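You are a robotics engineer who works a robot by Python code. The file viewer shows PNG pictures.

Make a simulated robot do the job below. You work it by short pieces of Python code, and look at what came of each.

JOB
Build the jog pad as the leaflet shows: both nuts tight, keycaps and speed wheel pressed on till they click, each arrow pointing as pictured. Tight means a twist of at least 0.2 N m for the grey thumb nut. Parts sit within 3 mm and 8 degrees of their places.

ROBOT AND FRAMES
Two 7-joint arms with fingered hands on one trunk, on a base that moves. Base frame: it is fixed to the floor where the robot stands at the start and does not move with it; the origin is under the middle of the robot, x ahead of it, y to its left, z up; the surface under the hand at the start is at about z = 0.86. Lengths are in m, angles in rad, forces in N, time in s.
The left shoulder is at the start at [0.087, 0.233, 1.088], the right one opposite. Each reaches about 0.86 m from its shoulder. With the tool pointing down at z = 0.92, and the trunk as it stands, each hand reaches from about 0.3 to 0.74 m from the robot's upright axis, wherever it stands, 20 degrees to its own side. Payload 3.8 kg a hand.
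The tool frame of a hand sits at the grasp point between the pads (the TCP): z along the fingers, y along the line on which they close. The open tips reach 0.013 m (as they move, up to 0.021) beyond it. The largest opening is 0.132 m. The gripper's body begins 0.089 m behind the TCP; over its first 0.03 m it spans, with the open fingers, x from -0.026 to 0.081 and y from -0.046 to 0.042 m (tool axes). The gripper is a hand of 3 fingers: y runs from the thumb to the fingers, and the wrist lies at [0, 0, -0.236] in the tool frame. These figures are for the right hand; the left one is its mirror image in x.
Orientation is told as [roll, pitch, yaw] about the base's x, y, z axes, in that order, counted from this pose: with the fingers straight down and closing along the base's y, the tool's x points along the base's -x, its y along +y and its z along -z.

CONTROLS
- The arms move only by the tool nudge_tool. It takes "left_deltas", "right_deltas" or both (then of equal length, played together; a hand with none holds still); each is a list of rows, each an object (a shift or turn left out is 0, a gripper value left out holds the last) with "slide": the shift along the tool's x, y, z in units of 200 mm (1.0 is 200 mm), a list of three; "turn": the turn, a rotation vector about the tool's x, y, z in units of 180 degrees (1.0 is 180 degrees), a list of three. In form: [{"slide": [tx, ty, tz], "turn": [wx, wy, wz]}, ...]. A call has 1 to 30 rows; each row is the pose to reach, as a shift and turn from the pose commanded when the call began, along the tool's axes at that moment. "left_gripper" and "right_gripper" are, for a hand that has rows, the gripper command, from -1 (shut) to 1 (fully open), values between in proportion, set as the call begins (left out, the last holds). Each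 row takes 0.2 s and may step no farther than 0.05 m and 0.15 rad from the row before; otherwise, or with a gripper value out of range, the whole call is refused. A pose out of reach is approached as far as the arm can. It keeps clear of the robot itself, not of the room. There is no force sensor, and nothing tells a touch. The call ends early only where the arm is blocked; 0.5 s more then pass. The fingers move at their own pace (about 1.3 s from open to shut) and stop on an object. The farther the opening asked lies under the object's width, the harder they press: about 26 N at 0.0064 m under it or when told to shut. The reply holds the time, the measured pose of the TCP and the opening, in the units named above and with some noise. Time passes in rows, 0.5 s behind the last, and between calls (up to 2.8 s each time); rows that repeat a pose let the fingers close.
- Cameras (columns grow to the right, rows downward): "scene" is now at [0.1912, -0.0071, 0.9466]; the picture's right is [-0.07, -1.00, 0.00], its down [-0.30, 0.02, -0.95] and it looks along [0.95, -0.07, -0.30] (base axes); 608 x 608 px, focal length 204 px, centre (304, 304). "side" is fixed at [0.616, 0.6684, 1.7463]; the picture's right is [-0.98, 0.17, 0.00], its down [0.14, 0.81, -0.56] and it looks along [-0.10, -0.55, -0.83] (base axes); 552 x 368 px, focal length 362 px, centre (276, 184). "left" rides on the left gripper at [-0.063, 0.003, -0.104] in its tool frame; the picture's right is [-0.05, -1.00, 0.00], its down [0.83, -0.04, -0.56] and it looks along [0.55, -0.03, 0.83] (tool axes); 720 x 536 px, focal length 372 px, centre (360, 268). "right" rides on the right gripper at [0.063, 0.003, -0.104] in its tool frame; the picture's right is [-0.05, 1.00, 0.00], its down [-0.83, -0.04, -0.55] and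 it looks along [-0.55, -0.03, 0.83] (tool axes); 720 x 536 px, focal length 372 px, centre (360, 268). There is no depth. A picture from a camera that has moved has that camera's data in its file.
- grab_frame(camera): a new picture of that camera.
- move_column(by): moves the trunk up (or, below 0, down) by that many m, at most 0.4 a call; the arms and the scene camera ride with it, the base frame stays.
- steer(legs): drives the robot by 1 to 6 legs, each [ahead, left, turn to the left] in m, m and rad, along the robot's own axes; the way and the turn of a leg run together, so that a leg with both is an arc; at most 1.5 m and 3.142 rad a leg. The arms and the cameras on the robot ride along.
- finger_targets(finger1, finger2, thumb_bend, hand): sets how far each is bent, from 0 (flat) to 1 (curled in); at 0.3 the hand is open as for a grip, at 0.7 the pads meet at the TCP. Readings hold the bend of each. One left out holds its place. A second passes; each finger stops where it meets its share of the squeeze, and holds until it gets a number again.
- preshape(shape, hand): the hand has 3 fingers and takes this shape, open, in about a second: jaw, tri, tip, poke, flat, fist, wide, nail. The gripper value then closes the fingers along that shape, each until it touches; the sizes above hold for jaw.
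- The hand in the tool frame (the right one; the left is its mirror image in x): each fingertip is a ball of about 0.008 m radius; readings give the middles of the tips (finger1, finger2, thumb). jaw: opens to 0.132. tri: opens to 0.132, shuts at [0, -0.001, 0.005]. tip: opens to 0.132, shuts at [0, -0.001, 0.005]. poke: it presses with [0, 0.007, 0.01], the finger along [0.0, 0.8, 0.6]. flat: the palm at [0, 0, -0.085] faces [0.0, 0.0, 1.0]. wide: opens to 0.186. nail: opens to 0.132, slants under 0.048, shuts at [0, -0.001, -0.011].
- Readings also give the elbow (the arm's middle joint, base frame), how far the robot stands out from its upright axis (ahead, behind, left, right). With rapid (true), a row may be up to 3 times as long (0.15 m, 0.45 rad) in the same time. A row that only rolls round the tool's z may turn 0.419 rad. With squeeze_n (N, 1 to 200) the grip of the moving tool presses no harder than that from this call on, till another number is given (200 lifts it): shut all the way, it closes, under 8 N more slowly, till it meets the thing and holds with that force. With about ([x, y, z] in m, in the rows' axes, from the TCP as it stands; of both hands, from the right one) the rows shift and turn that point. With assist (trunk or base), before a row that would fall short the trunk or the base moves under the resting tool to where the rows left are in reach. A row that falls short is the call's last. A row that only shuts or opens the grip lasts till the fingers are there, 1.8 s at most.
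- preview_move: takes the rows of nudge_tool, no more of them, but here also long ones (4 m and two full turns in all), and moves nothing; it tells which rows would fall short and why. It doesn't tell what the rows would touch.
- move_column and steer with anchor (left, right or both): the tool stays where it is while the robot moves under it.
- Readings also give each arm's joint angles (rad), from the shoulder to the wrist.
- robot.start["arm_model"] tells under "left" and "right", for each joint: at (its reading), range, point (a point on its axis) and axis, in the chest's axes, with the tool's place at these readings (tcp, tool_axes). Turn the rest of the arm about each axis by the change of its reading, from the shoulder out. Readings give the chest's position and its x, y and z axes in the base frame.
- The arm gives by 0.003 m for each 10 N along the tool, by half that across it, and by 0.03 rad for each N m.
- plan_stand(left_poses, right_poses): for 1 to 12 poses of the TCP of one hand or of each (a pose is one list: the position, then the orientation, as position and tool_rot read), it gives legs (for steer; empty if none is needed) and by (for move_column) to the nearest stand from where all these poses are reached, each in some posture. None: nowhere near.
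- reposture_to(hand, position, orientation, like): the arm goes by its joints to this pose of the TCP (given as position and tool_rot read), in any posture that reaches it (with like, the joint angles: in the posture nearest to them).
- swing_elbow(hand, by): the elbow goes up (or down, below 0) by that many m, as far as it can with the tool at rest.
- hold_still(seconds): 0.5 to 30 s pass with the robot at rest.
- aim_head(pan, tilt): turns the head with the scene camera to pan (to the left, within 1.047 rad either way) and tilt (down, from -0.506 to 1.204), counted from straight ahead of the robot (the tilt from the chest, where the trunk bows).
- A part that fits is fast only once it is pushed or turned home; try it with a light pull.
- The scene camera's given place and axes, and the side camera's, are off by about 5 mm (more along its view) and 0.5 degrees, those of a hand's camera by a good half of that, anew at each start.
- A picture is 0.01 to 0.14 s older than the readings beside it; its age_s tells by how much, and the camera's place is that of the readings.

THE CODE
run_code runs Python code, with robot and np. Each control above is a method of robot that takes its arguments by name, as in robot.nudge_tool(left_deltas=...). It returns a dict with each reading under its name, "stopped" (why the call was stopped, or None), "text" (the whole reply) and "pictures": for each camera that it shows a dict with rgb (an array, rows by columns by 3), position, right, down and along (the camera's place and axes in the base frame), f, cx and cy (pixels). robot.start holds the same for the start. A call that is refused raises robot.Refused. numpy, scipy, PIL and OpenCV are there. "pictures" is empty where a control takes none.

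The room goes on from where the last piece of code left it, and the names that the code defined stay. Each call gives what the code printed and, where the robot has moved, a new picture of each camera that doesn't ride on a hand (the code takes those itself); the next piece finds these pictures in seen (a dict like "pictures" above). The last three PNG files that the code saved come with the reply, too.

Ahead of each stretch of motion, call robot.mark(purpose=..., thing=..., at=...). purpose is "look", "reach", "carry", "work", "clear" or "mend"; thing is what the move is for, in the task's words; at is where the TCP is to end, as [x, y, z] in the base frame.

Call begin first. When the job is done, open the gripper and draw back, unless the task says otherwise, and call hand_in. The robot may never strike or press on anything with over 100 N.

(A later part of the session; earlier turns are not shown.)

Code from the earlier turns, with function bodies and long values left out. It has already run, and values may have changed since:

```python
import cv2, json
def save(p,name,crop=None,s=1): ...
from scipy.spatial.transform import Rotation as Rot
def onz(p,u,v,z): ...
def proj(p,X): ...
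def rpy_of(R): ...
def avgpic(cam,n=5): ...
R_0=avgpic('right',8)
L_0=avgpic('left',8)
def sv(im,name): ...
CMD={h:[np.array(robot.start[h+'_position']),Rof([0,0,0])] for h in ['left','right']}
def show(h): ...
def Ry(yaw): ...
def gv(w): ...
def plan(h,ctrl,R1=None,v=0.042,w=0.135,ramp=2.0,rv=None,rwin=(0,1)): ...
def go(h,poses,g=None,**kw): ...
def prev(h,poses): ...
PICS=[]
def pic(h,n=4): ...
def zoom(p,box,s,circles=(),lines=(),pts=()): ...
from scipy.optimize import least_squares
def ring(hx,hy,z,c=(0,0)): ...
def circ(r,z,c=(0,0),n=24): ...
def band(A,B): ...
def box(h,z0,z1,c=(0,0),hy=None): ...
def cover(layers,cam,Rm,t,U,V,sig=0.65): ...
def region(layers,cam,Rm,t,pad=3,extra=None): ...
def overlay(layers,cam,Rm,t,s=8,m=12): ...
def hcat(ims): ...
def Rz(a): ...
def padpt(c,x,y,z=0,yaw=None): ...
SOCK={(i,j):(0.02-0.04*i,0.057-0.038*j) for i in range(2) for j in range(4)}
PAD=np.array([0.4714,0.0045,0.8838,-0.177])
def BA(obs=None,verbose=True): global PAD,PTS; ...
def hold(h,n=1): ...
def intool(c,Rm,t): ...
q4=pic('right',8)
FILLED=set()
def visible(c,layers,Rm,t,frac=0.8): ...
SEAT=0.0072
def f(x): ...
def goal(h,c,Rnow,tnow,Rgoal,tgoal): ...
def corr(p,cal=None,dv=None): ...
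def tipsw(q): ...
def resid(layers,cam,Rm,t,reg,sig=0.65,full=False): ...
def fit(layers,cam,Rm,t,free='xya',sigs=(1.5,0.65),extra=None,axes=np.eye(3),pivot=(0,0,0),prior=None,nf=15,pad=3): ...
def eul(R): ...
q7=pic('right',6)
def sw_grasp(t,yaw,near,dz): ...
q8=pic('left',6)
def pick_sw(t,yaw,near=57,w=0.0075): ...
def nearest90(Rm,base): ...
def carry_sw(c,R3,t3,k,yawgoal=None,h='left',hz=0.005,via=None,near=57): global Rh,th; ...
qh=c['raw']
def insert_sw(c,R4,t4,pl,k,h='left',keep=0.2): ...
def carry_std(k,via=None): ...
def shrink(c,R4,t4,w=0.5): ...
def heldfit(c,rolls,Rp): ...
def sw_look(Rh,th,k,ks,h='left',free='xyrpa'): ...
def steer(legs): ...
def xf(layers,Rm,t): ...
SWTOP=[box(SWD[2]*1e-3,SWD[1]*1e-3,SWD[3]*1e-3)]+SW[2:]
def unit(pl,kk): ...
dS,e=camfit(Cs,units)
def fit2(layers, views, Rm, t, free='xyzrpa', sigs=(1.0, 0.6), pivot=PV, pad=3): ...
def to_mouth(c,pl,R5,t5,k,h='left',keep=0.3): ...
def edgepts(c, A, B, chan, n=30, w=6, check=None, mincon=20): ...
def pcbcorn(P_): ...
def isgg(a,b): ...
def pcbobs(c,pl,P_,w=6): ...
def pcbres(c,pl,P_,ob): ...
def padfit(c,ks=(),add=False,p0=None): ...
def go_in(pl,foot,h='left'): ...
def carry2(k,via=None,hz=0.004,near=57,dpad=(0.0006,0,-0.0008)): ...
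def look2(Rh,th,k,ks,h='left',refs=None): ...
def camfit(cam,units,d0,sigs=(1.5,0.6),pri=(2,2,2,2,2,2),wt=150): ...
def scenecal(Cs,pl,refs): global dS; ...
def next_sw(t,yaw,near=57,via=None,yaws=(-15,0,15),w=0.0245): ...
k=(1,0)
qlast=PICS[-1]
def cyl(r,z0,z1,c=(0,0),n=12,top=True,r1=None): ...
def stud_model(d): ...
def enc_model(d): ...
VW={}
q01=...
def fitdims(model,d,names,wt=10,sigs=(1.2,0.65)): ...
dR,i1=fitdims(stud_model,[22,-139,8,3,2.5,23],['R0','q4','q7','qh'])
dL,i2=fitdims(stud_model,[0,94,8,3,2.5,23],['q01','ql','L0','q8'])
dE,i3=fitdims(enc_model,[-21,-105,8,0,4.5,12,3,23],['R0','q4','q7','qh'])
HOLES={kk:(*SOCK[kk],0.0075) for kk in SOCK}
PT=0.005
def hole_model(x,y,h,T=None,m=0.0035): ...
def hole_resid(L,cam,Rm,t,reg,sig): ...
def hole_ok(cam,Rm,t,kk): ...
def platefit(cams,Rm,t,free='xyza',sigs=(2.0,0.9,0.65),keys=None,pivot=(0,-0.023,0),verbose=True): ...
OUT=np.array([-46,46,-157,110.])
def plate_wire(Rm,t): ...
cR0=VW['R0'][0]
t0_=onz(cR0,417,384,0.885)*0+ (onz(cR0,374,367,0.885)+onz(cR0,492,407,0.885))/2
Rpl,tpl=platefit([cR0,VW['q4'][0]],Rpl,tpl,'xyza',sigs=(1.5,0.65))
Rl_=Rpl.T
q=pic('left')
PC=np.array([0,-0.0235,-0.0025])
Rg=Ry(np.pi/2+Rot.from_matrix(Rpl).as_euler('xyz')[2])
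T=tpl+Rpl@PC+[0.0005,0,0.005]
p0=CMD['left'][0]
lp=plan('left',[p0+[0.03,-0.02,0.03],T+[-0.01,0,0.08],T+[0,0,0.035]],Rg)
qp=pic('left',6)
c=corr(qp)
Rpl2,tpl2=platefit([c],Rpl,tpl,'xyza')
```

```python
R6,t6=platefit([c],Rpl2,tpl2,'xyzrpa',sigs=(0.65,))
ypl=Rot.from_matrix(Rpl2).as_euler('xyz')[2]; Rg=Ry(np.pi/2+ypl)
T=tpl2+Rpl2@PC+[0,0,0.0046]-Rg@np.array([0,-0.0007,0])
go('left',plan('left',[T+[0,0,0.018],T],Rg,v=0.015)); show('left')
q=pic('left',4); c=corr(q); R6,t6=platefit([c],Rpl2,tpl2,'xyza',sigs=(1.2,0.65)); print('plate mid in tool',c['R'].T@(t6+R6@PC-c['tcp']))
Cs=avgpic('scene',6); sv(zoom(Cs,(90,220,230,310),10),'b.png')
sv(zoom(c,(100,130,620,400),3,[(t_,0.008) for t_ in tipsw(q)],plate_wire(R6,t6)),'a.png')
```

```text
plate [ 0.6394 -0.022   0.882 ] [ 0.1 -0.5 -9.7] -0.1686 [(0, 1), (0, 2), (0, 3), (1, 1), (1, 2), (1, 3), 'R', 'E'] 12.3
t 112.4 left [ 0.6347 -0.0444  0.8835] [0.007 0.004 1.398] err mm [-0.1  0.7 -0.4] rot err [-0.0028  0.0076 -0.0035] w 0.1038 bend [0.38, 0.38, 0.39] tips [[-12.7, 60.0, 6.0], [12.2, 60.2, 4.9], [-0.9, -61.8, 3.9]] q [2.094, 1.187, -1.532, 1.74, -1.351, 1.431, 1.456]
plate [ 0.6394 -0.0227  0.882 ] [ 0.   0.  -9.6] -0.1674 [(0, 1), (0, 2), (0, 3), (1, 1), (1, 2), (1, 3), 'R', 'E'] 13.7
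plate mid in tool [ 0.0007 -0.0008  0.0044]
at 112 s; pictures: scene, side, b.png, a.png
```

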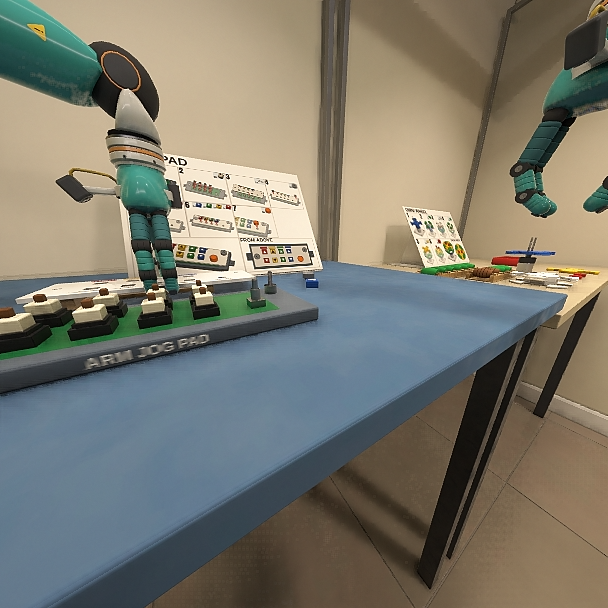

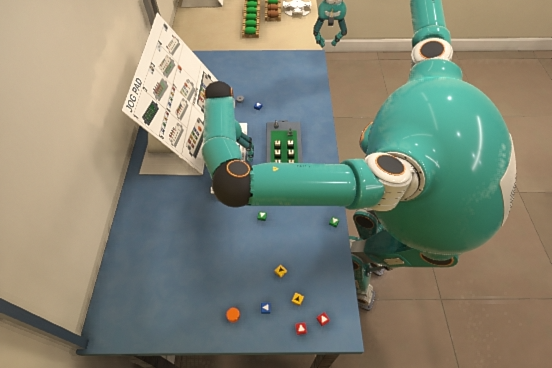

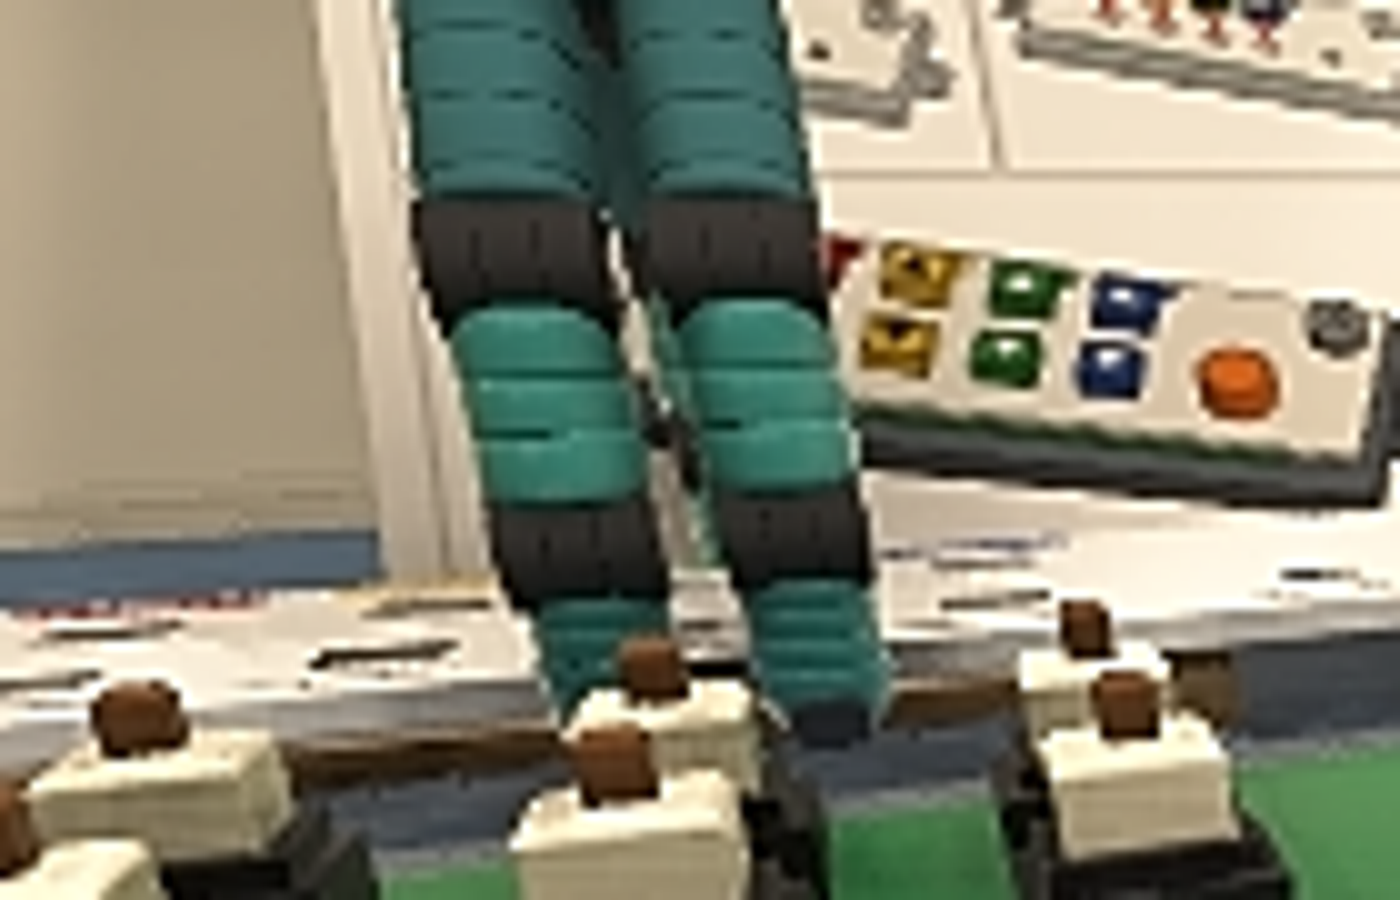

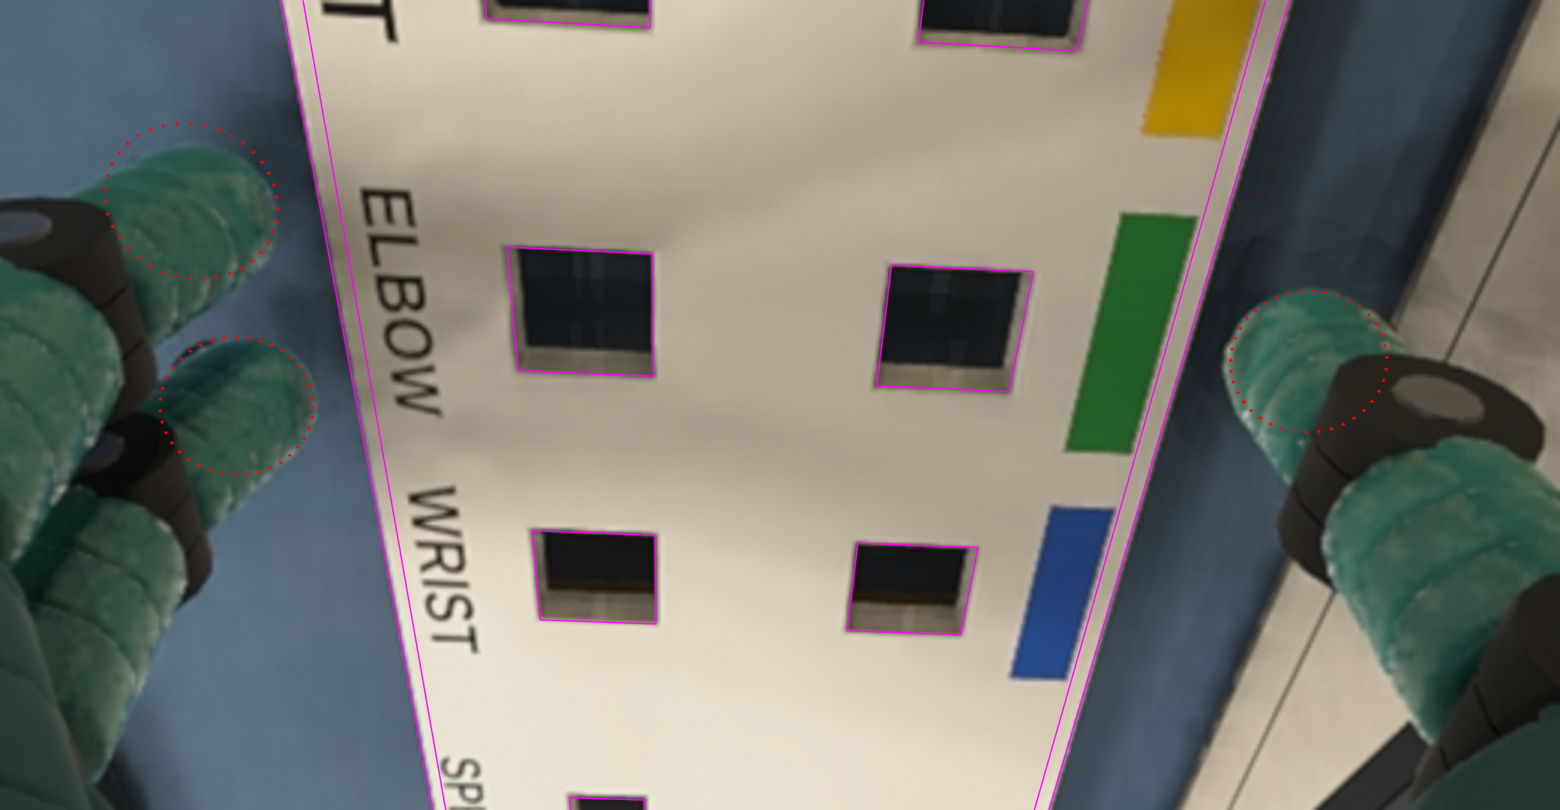

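```python
go('left',hold('left'),gv(0.086),squeeze_n=14); show('left')
q=pic('left',4); c=corr(q); R7,t7=platefit([c],R6,t6,'xyzrpa',sigs=(2,0.9,0.65)); print('plate mid in tool',c['R'].T@(t7+R7@PC-c['tcp']))
sv(zoom(c,(100,130,620,400),3,[(t_,0.008) for t_ in tipsw(q)],plate_wire(R7,t7)),'a.png')
```

```text
t 113.5 left [ 0.6348 -0.0444  0.8838] [0.007 0.004 1.398] err mm [ 0.   0.7 -0.1] rot err [-0.0028  0.0076 -0.0035] w 0.0891 bend [0.43, 0.43, 0.43] tips [[-12.3, 52.2, 5.2], [11.9, 51.8, 5.4], [-0.3, -54.1, 4.3]] q [2.094, 1.189, -1.532, 1.74, -1.351, 1.431, 1.457]
plate [ 0.6398 -0.0227  0.8821] [ 0.2 -0.4 -9.5] -0.1665 [(0, 1), (0, 2), (0, 3), (1, 1), (1, 2), (1, 3), 'R', 'E'] 13.2
plate mid in tool [ 0.0006 -0.0013  0.0044]
at 114 s; pictures: scene, side, a.png
```

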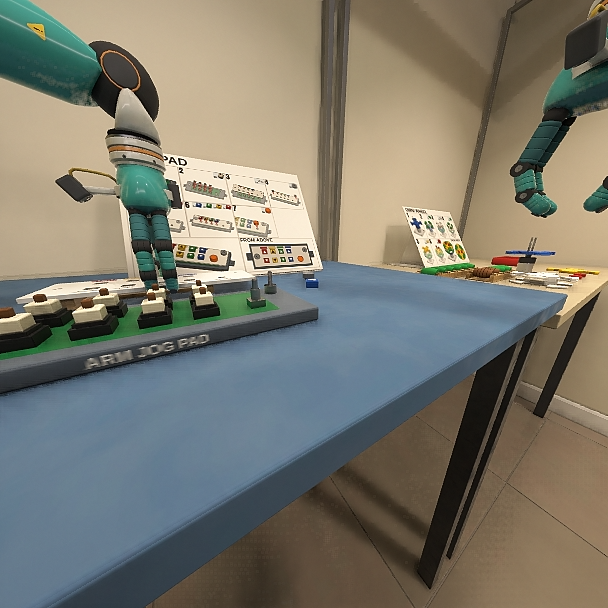

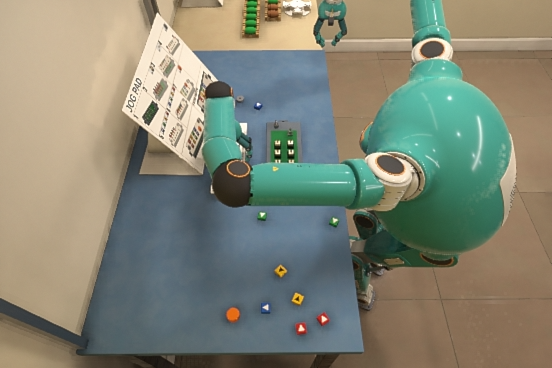

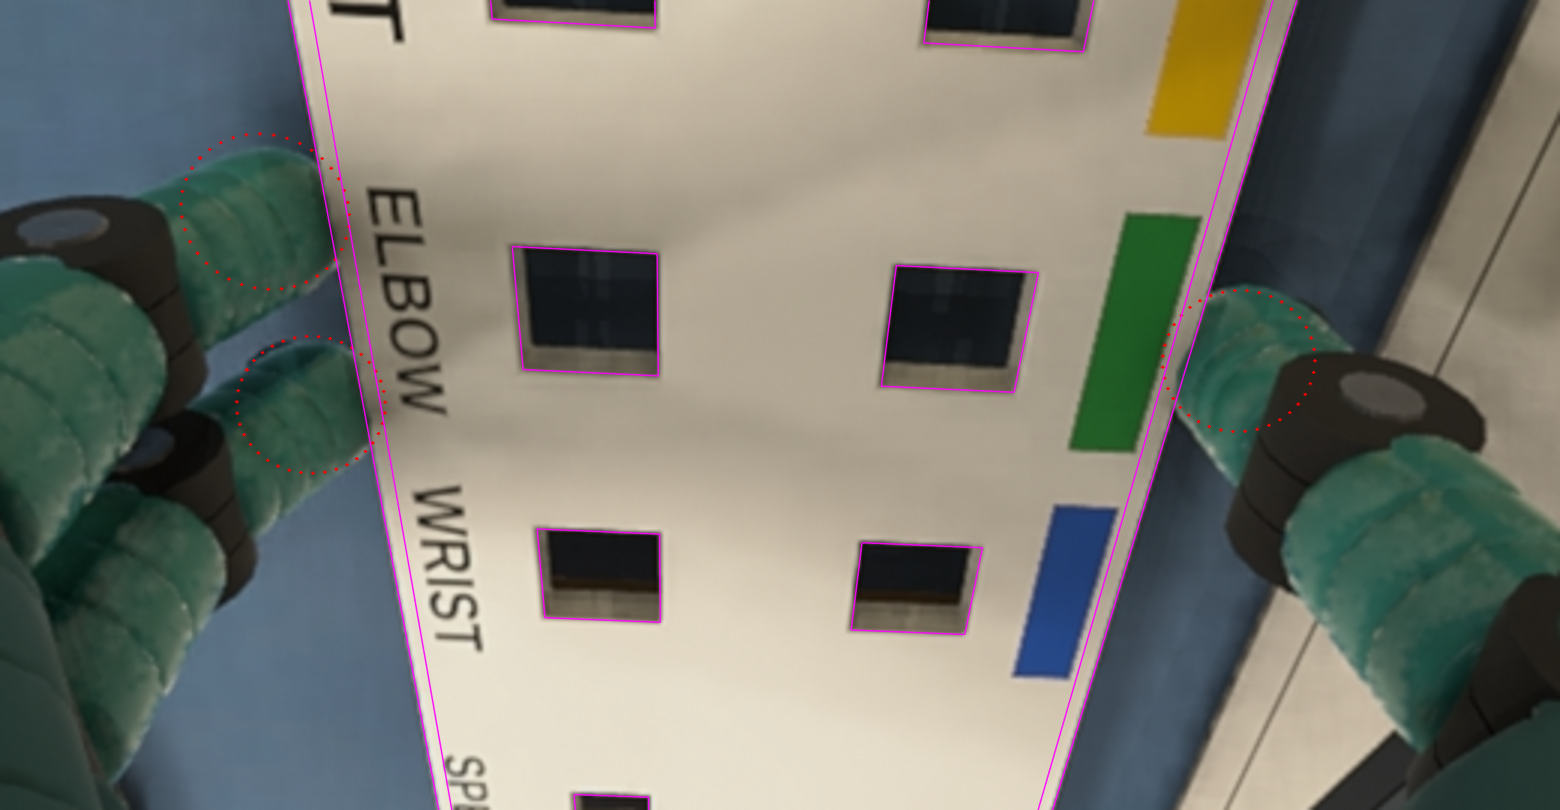

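```python
RhP,thP=intool(c,R7,t7)
plE=PAD+np.array([0.0006,0.0002,-0.001,0.0008])
# keep the plate's present tilt in the commanded frame (it lies level), set only yaw and place
Rgoal=Rz(plE[3]-Rot.from_matrix(R7).as_euler('xyz')[2])@R7
pg,Rg=goal('left',c,R7,t7,Rgoal,plE[:3]+[0,0,0.021+0.005+0.005]); print(pg,rpy_of(Rg))
robot.mark(purpose='carry',thing='plate',at=(pg-[0,0,0.023]).tolist())
p0=CMD['left'][0]
lp=[(p0+[0,0,dz],CMD['left'][1]) for dz in [0.003,0.01]]
sav=CMD['left']; CMD['left']=list(lp[-1]); lp+=plan('left',[p0+[0,0,0.07],pg+[0.0,0,0.035],pg],Rg,v=0.025,ramp=2)[1:]; CMD['left']=sav
print(np.array([p_ for p_,_ in lp]))
go('left',lp); show('left')
q=pic('left',6); c=corr(q); R8,t8=platefit([c],c['R']@RhP,c['tcp']+c['R']@thP,'xyzrpa',sigs=(2,0.9,0.65)); print('plate mid in tool',c['R'].T@(t8+R8@PC-c['tcp']))
def padwire(pl,full=True):
    ls=[]
    for L in [stud_model([24,-140,8,2.5,3,21]),stud_model([0,94,8,2.5,3,21]),enc_model([-20,-106,8,0,5,11,3,21])]: ls+=[(a,b) for a,b in zip(L[-1][-1]@Rz(pl[3]).T+pl[:3],np.roll(L[-1][-1],1,0)@Rz(pl[3]).T+pl[:3])]
    for kk in SOCK:
        for h_,z_ in [(0.00237,0.0239-SEAT),(0.007,0.0178-SEAT)]:
            W=ring(h_,h_,z_,SOCK[kk])@Rz(pl[3]).T+pl[:3]; ls+=[(W[i],W[(i+1)%4]) for i in range(4)]
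    return ls
sv(zoom(c,(230,20,500,440),3,[],padwire(plE)),'a.png')
Cs=avgpic('scene',6); sv(zoom(Cs,(0,240,340,400),5),'b.png')
```

```text
[ 0.4706 -0.022   0.9165] [0.     0.     1.3963]
[[ 0.6348 -0.0451  0.8869]
 [ 0.6348 -0.0451  0.8939]
 [ 0.6255 -0.0438  0.9161]
 [ 0.6053 -0.0409  0.9294]
 [ 0.5822 -0.0377  0.9368]
 [ 0.5582 -0.0343  0.9404]
 [ 0.534  -0.0309  0.9411]
 [ 0.5098 -0.0276  0.939 ]
 [ 0.4864 -0.0243  0.9328]
 [ 0.4721 -0.0223  0.9222]
 [ 0.4706 -0.022   0.9165]]
t 116.1 left [ 0.4703 -0.0227  0.9167] [0.004 0.004 1.4  ] err mm [-0.3 -0.7  0.2] rot err [-0.0033  0.0046  0.0037] w 0.0864 bend [0.44, 0.44, 0.43] tips [[-12.7, 51.0, 5.4], [12.0, 50.6, 5.7], [-0.1, -55.0, 3.7]] q [2.241, 1.157, -1.47, 2.227, -1.278, 1.419, 2.0]
plate [0.4765 0.0001 0.9153] [ 1.5 -0.5 -9.7] -0.17 [(0, 1), (0, 2), (0, 3), (1, 1), (1, 2), (1, 3), 'R', 'E'] 18.3
plate mid in tool [ 0.0006 -0.0022  0.0043]
at 116 s; pictures: scene, side, a.png, b.png
```

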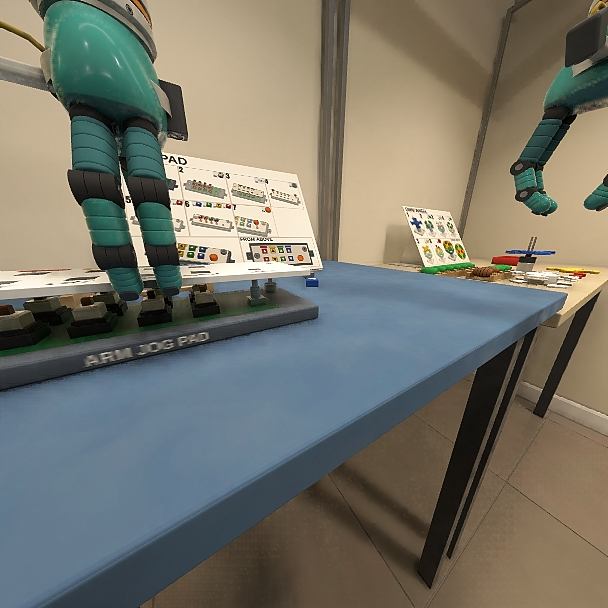

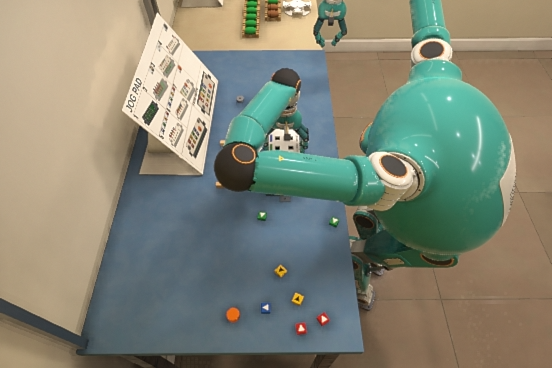

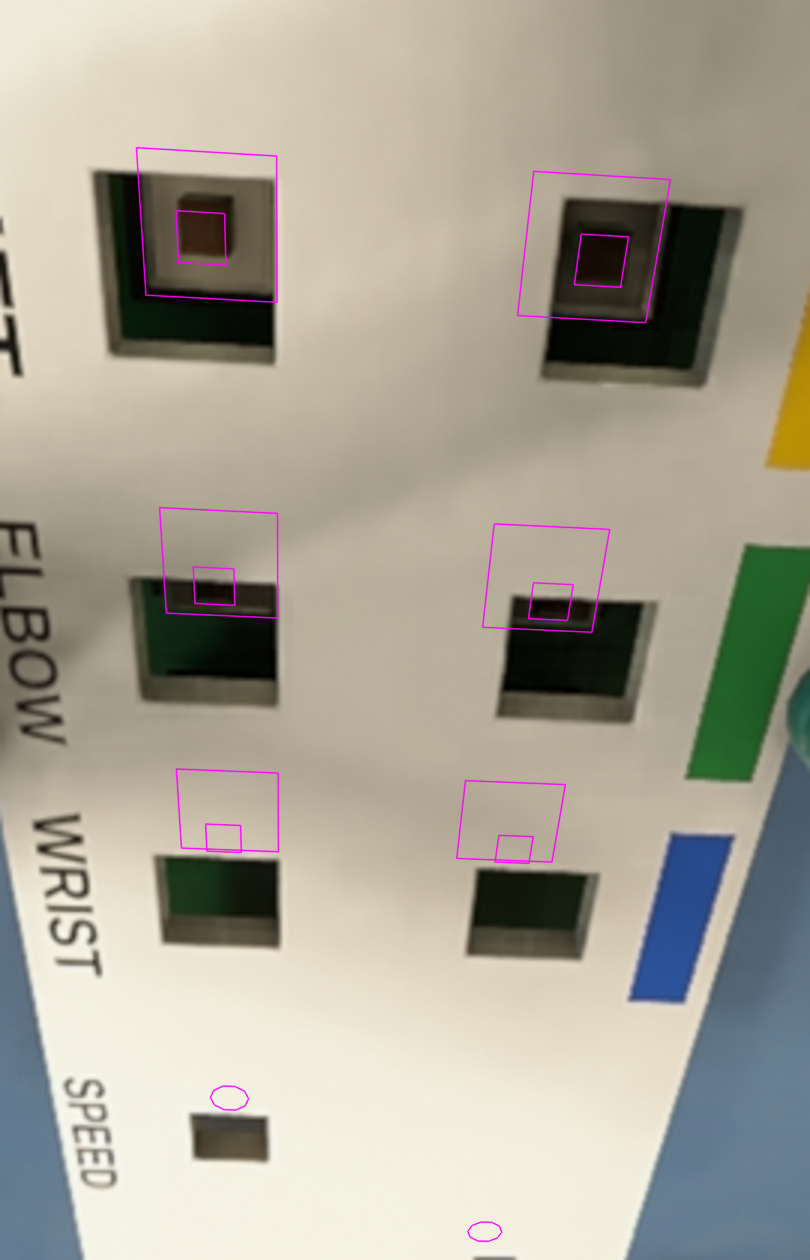

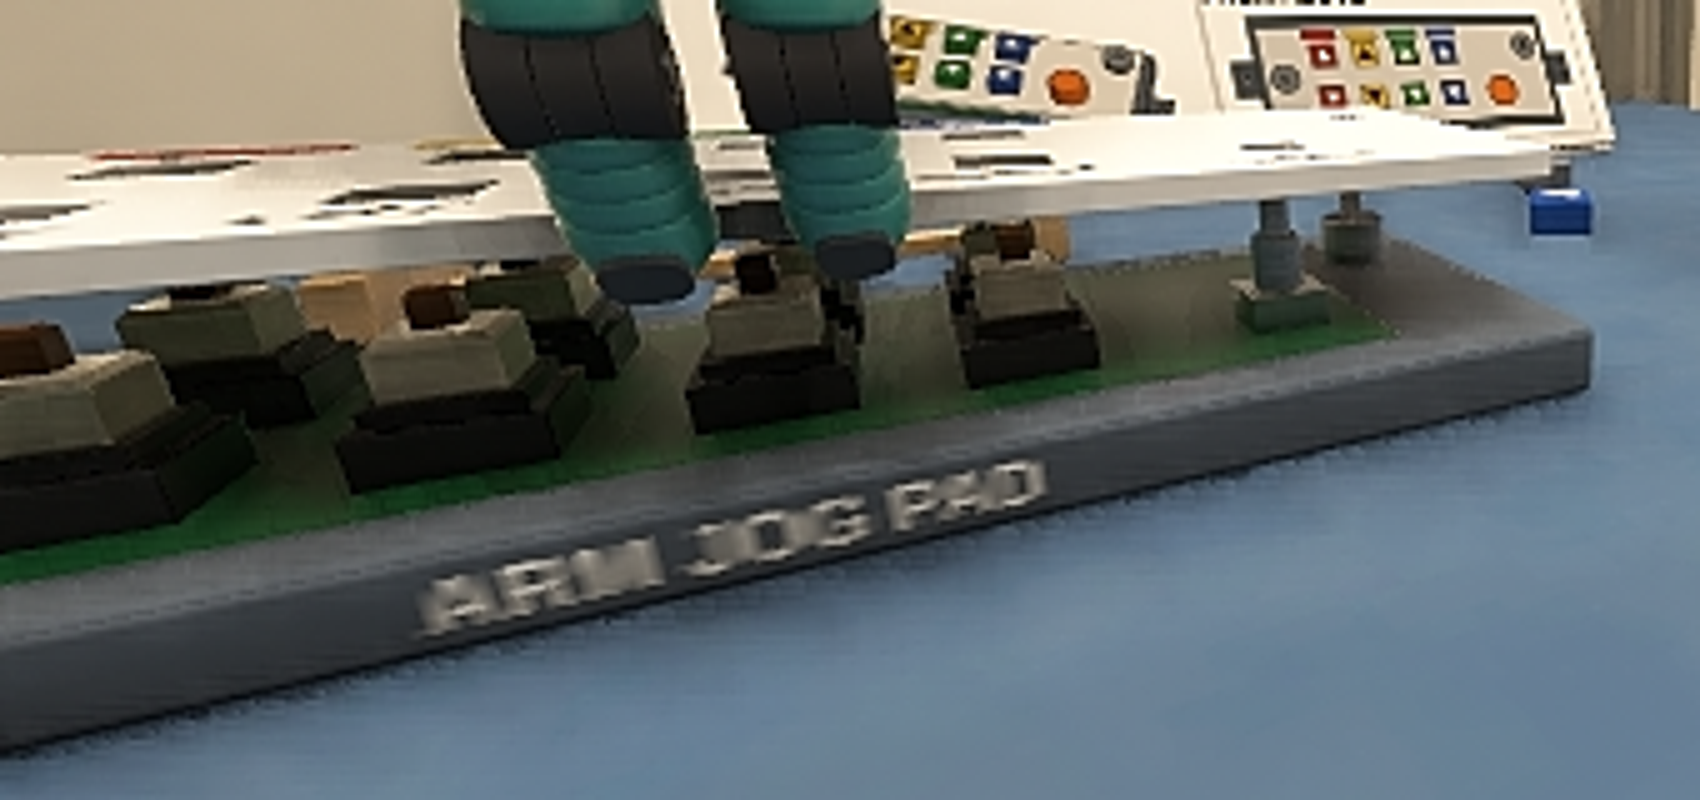

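```python
def through(c,Rm,t,pl,keys):
    m=np.zeros(c['rgb'].shape[:2],np.uint8); out=[]
    for kk in keys:
        x,y,h=HOLES[kk]; ms=[]
        for z in [0,-PT]:
            mm=np.zeros_like(m); cv2.fillConvexPoly(mm,np.round((proj(c,ring(h,h,z,(x,y))@Rm.T+t)-.5)*16).astype(np.int32),1,shift=4); ms.append(mm)
        mm=cv2.erode(ms[0]&ms[1],np.ones((5,5),np.uint8))
        tn=padpt(pl[:3],*SOCK[kk],-SEAT,pl[3]); cb=dict(c); cb['rgb']=np.clip(c['rgb'].astype(float)*2.5,0,255); cb['fm']=mm==0
        _,tt,e=fit(SWTOP,cb,Rz(pl[3]),tn,'xy',sigs=(1.2,0.65),pad=4); out.append(tt-tn); print(kk,(Rz(pl[3]).T@(tt-tn)*1e3).round(2),round(e,1))
    return np.array(out)
o=through(c,R8,t8,plE,[(1,1),(0,1)])
plM=plE+np.r_[o.mean(0),0]
def plate_off(Rm,t,pl):
    Rp=Rz(pl[3])
    for kk in ['L',(0,1),'E','R']:
        x,y,h=HOLES[kk]; print(kk,'hole bottom - place',(Rp.T@(t+Rm@[x,y,-PT]-pl[:3])*1e3-np.array([x,y,0])*1e3).round(2))
plate_off(R8,t8,plM)
cs,e0=scenecal(Cs,plM,[(1,0),(1,1),(1,2),(1,3)]); print(dS,e0)
sv(zoom(cs,(0,240,340,360),5,lines=plate_wire(R8,t8)+padwire(plM)),'b.png')
```

```text
(1, 1) [0.3  0.77 0.  ] 9.4
(0, 1) [0.52 0.34 0.  ] 11.0
L hole bottom - place [ 0.29 -0.49 29.14]
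(0, 1) hole bottom - place [ 0.43 -0.43 27.32]
E hole bottom - place [ 0.67 -0.45 23.62]
R hole bottom - place [ 0.73 -0.36 23.12]
[ 2.2652 -5.4656 -5.5328  7.1347  0.2774 11.4193] 9.586083311321818
at 116 s; pictures: b.png
```

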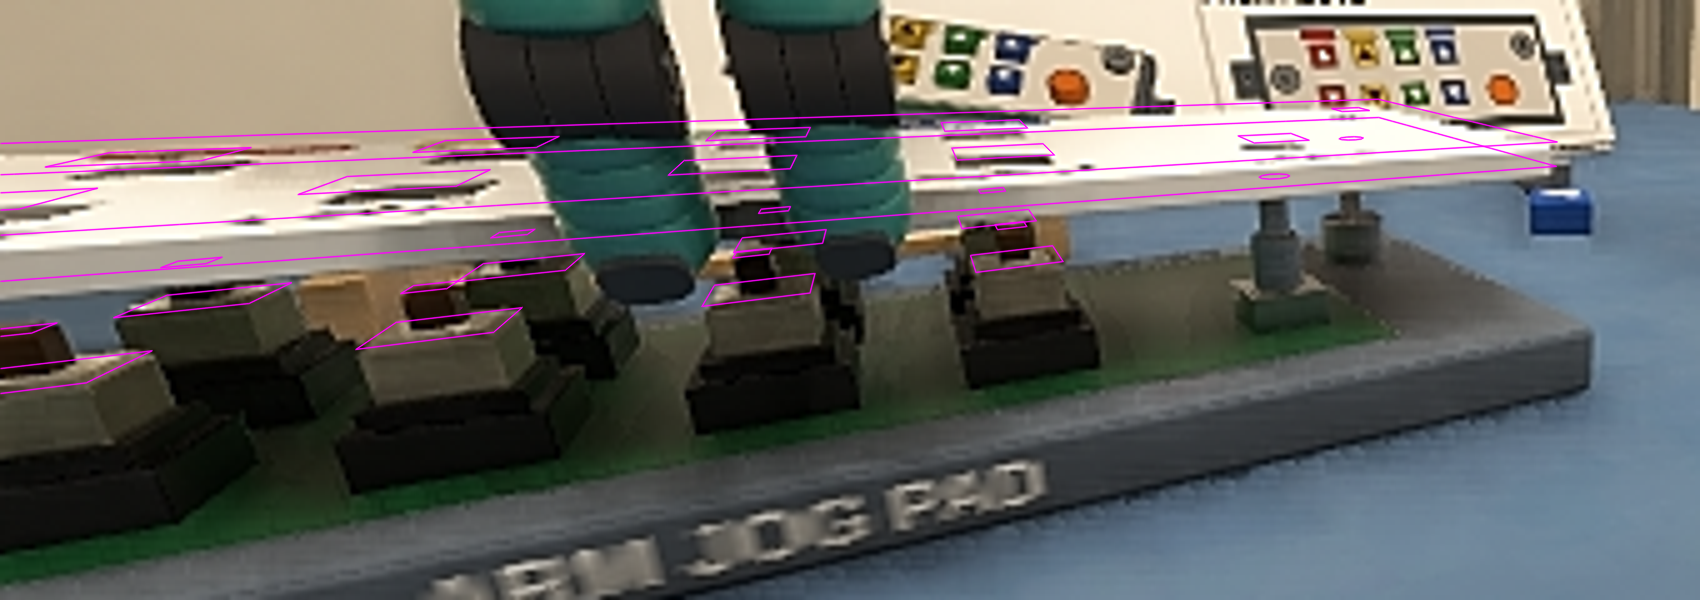

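```python
plM=plE+np.array([0,0,0.002,0]); o=through(c,R8,t8,plM,[(1,1),(0,1)]); plM=plM+np.r_[o.mean(0),0]; plate_off(R8,t8,plM)
RhP,thP=intool(c,R8,t8)
Rgoal=Rz(plM[3])@Rot.from_euler('xy',[0.1,-0.25],degrees=True).as_matrix()
pg,Rg=goal('left',c,R8,t8,Rgoal,plM[:3]+[0,0,0.021+0.005+0.003]); print((pg-CMD['left'][0])*1e3,rpy_of(Rg))
go('left',[(pg,Rg)]); show('left')
def platelook(plM,keys=[(1,1),(0,1)]):
    q=pic('left',6); c=corr(q); R8,t8=platefit([c],c['R']@RhP,c['tcp']+c['R']@thP,'xyzrpa',sigs=(1.5,0.65)); print('plate mid in tool',c['R'].T@(t8+R8@PC-c['tcp']))
    o=through(c,R8,t8,plM,keys); plM=plM+np.r_[o.mean(0),0]; plate_off(R8,t8,plM)
    sv(zoom(c,(250,50,490,470),2,[],padwire(plM)),'a.png')
    Cs=avgpic('scene',6); cs,e0=scenecal(Cs,plM,[(1,0),(1,1),(1,2),(1,3)])
    sv(zoom(cs,(0,250,340,360),5,lines=plate_wire(R8,t8)+padwire(plM)),'b.png')
    return c,R8,t8,plM
c,R8,t8,plM=platelook(plM)
```

```text
(1, 1) [0.61 1.12 0.  ] 9.4
(0, 1) [0.05 0.74 0.  ] 10.8
L hole bottom - place [ 0.38 -0.86 27.14]
(0, 1) hole bottom - place [ 0.51 -0.8  25.32]
E hole bottom - place [ 0.75 -0.82 21.62]
R hole bottom - place [ 0.81 -0.73 21.12]
[-0.3592  1.0744 -0.0508] [0.0049 0.0249 1.3946]
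t 116.7 left [ 0.4709 -0.0204  0.9166] [0.005 0.023 1.4  ] err mm [0.7 0.6 0.2] rot err [ 0.0019 -0.0002  0.0054] w 0.0864 bend [0.44, 0.44, 0.43] tips [[-12.7, 51.0, 5.4], [12.0, 50.6, 5.7], [-0.1, -55.0, 3.7]] q [2.234, 1.176, -1.464, 2.243, -1.286, 1.403, 1.998]
plate [0.4762 0.0011 0.9145] [-0.3 -0.3 -9.8] -0.1716 [(0, 1), (0, 2), (0, 3), (1, 1), (1, 2), (1, 3), 'R', 'E'] 17.6
plate mid in tool [ 0.0006 -0.0022  0.0043]
(1, 1) [-0.19 -0.44  0.  ] 10.4
(0, 1) [-0.59 -0.92  0.  ] 8.8
L hole bottom - place [ 0.4   0.69 23.36]
(0, 1) hole bottom - place [ 0.39  0.7  23.88]
E hole bottom - place [ 0.39  0.7  24.38]
R hole bottom - place [ 0.39  0.7  24.79]
at 117 s; pictures: scene, side, a.png, b.png
```

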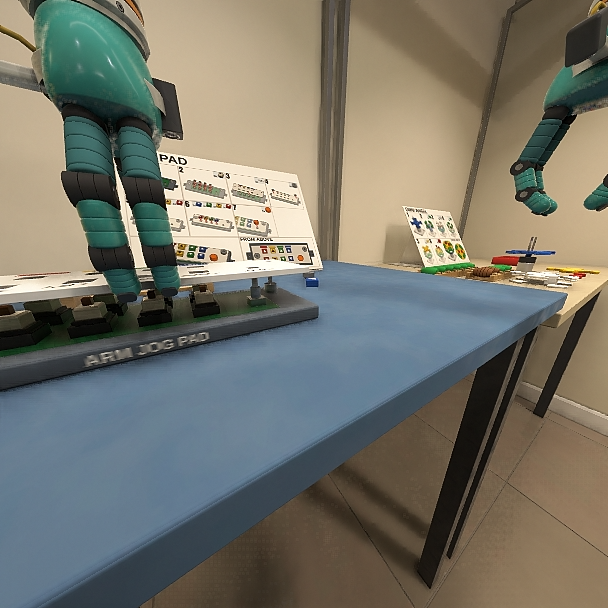

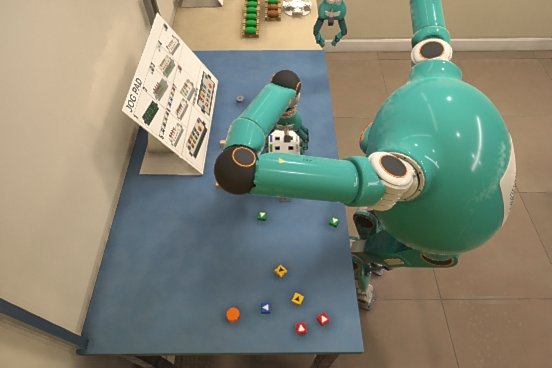

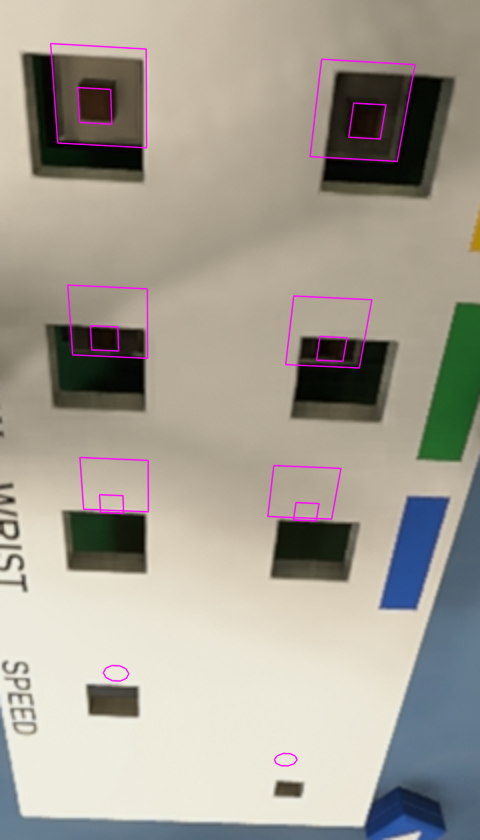

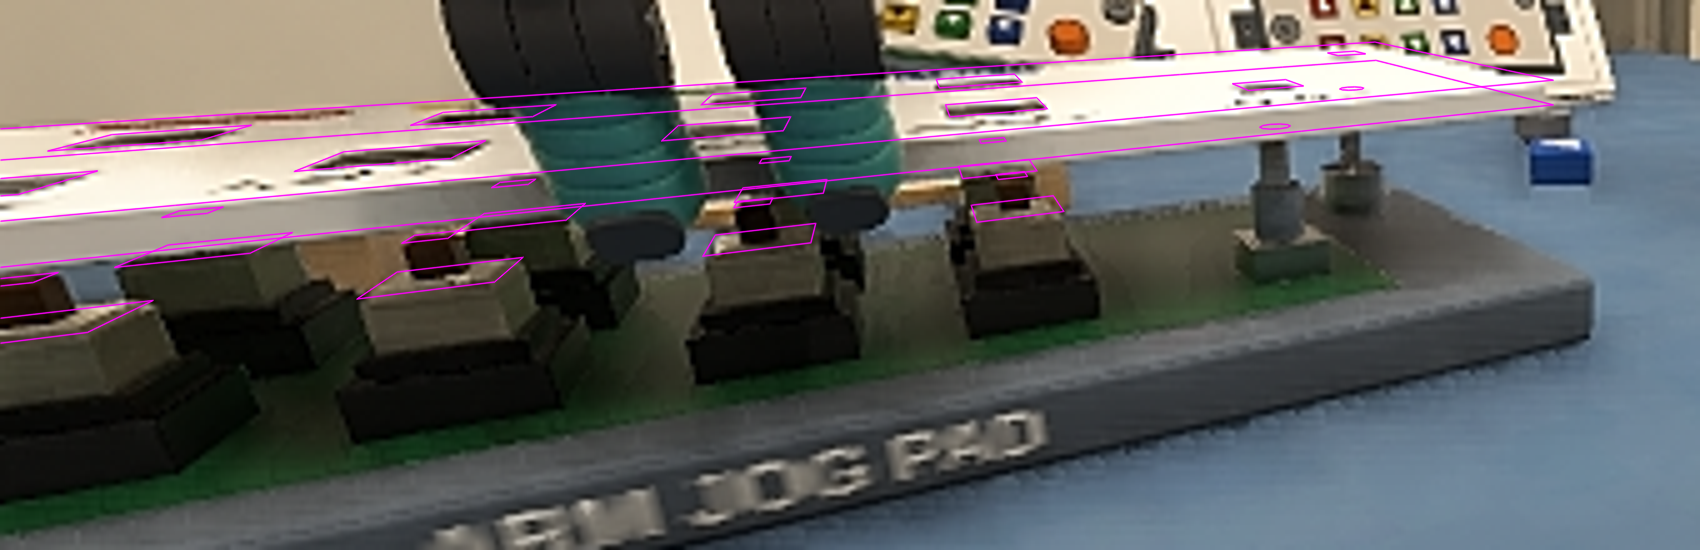

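```python
RhP,thP=intool(c,R8,t8)
dR_=Rz(-0.0025); pv=t8+R8@np.array([0,0.019,0]); p0,Rg=CMD['left']
pg=pv+dR_@(p0-pv)+Rz(plM[3])@np.array([-0.0004,-0.0006,0]); Rg=dR_@Rg; plM[3]-=0.0025
go('left',[(pg-[0,0,dz],Rg) for dz in [0.0005,0.002,0.0035,0.005,0.007]]); show('left')
c,R8,t8,plM=platelook(plM,[(1,1),(0,1),(1,2),(0,2)])
```

```text
t 117.9 left [ 0.4712 -0.0223  0.9095] [0.005 0.021 1.4  ] err mm [ 1.6 -0.8  0.1] rot err [ 0.0039 -0.0006  0.0079] w 0.0864 bend [0.44, 0.44, 0.43] tips [[-12.7, 51.0, 5.4], [12.0, 50.6, 5.7], [-0.1, -55.0, 3.7]] q [2.222, 1.169, -1.471, 2.246, -1.304, 1.393, 2.005]
plate [0.4757 0.0007 0.9079] [  0.2  -0.2 -10. ] -0.1742 [(0, 1), (0, 2), (0, 3), (1, 1), (1, 2), (1, 3), 'R', 'E'] 19.5
plate mid in tool [ 0.0005 -0.0022  0.0041]
(1, 1) [0.06 0.59 0.  ] 11.7
(0, 1) [-0.38  0.06  0.  ] 12.2
(1, 2) [-0.48 -0.25  0.  ] 11.1
(0, 2) [-0.45 -0.14  0.  ] 12.9
L hole bottom - place [ 0.27  0.1  17.47]
(0, 1) hole bottom - place [ 0.27  0.1  17.35]
E hole bottom - place [ 0.26  0.1  16.84]
R hole bottom - place [ 0.26  0.1  16.92]
at 118 s; pictures: scene, side, a.png, b.png
```

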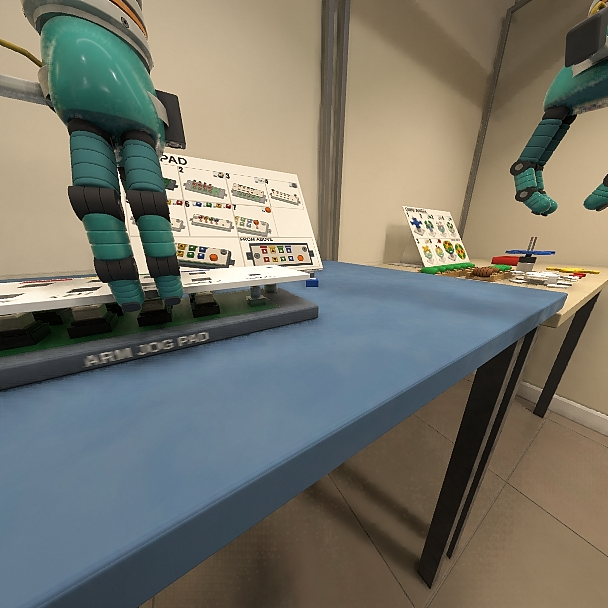

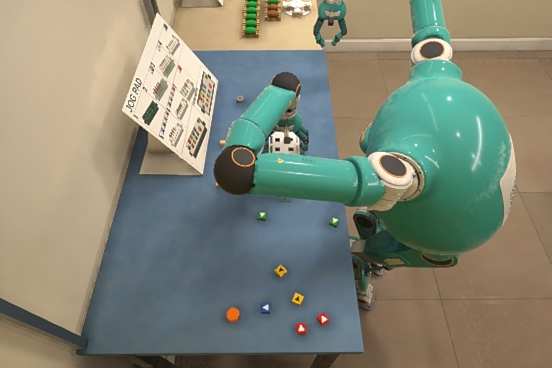

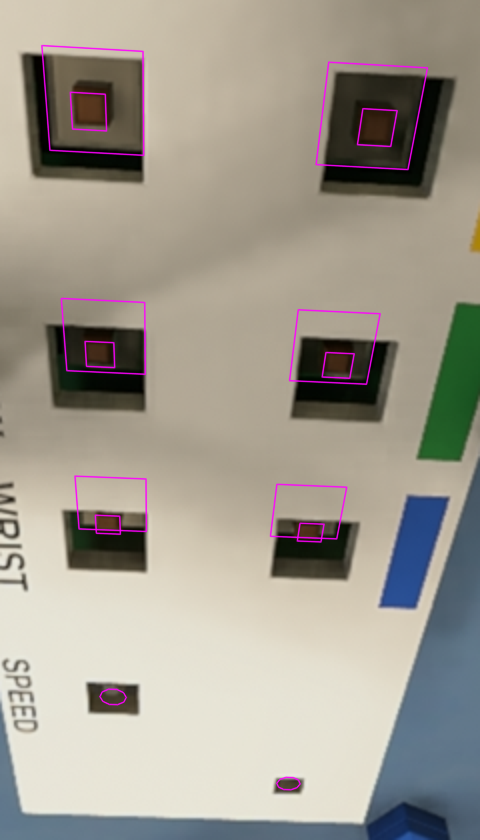

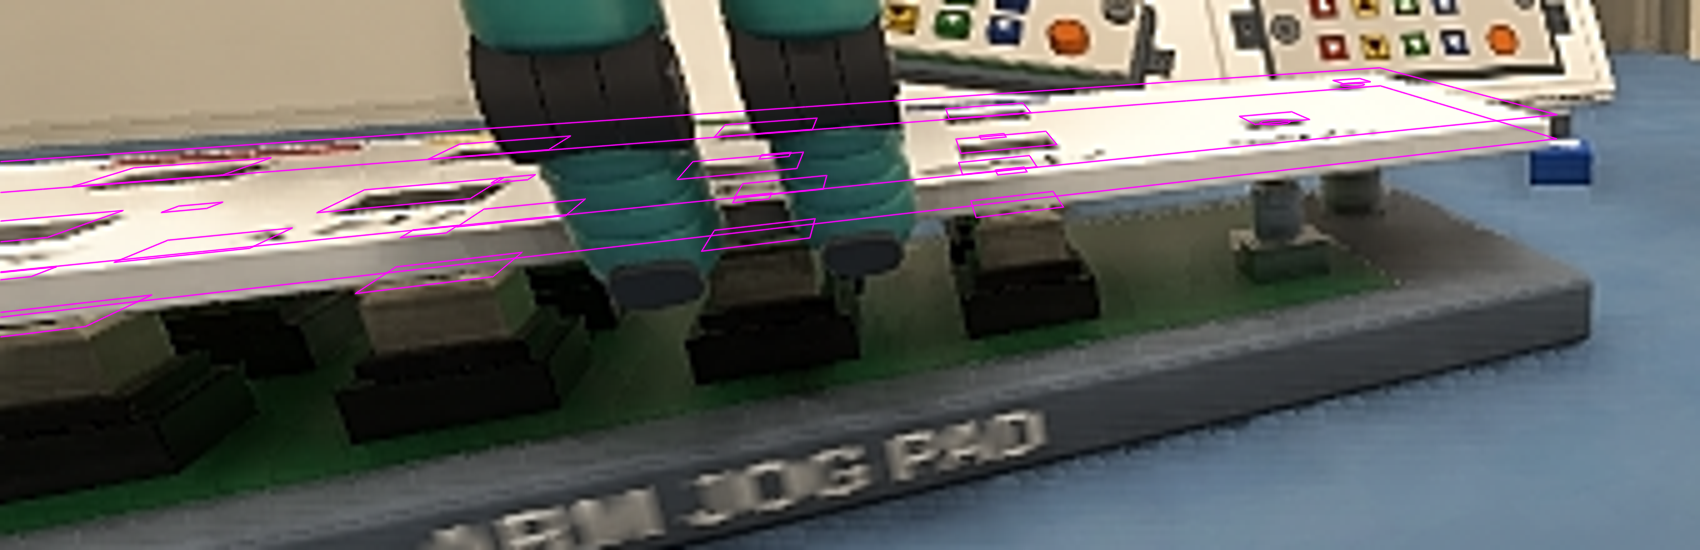

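```python
RhP,thP=intool(c,R8,t8); p0,Rg=CMD['left']; pg=p0+Rz(plM[3])@np.array([-0.0002,0,0])
go('left',[(pg-[0,0,dz],Rg) for dz in [0.002,0.004,0.0055,0.007,0.009,0.0115,0.014]]); show('left')
q=pic('left',6); c=corr(q); R8,t8=platefit([c],c['R']@RhP,c['tcp']+c['R']@thP,'xyzrpa',sigs=(1.5,0.65),keys=['R','E']+list(SOCK)); plate_off(R8,t8,plM)
sv(zoom(c,(220,0,520,470),2,[],padwire(plM)),'a.png')
Cs=avgpic('scene',6); sv(zoom(Cs,(0,250,340,370),5),'b.png')
```

```text
t 119.6 left [ 0.4703 -0.0213  0.8957] [0.005 0.021 1.4  ] err mm [0.9 0.1 0.3] rot err [ 0.0039 -0.0006  0.0079] w 0.0864 bend [0.44, 0.44, 0.43] tips [[-12.7, 51.0, 5.4], [12.0, 50.6, 5.7], [-0.1, -55.0, 3.7]] q [2.194, 1.161, -1.485, 2.257, -1.344, 1.374, 2.018]
plate [0.4749 0.0011 0.8929] [-0.4 -0.1 -9.9] -0.1722 ['R', 'E', (0, 1), (0, 2), (0, 3), (1, 1), (1, 2), (1, 3)] 36.9
L hole bottom - place [-0.72  0.34  1.66]
(0, 1) hole bottom - place [-0.57  0.38  2.19]
E hole bottom - place [-0.33  0.3   2.99]
R hole bottom - place [-0.27  0.39  3.28]
at 120 s; pictures: scene, side, a.png, b.png
```

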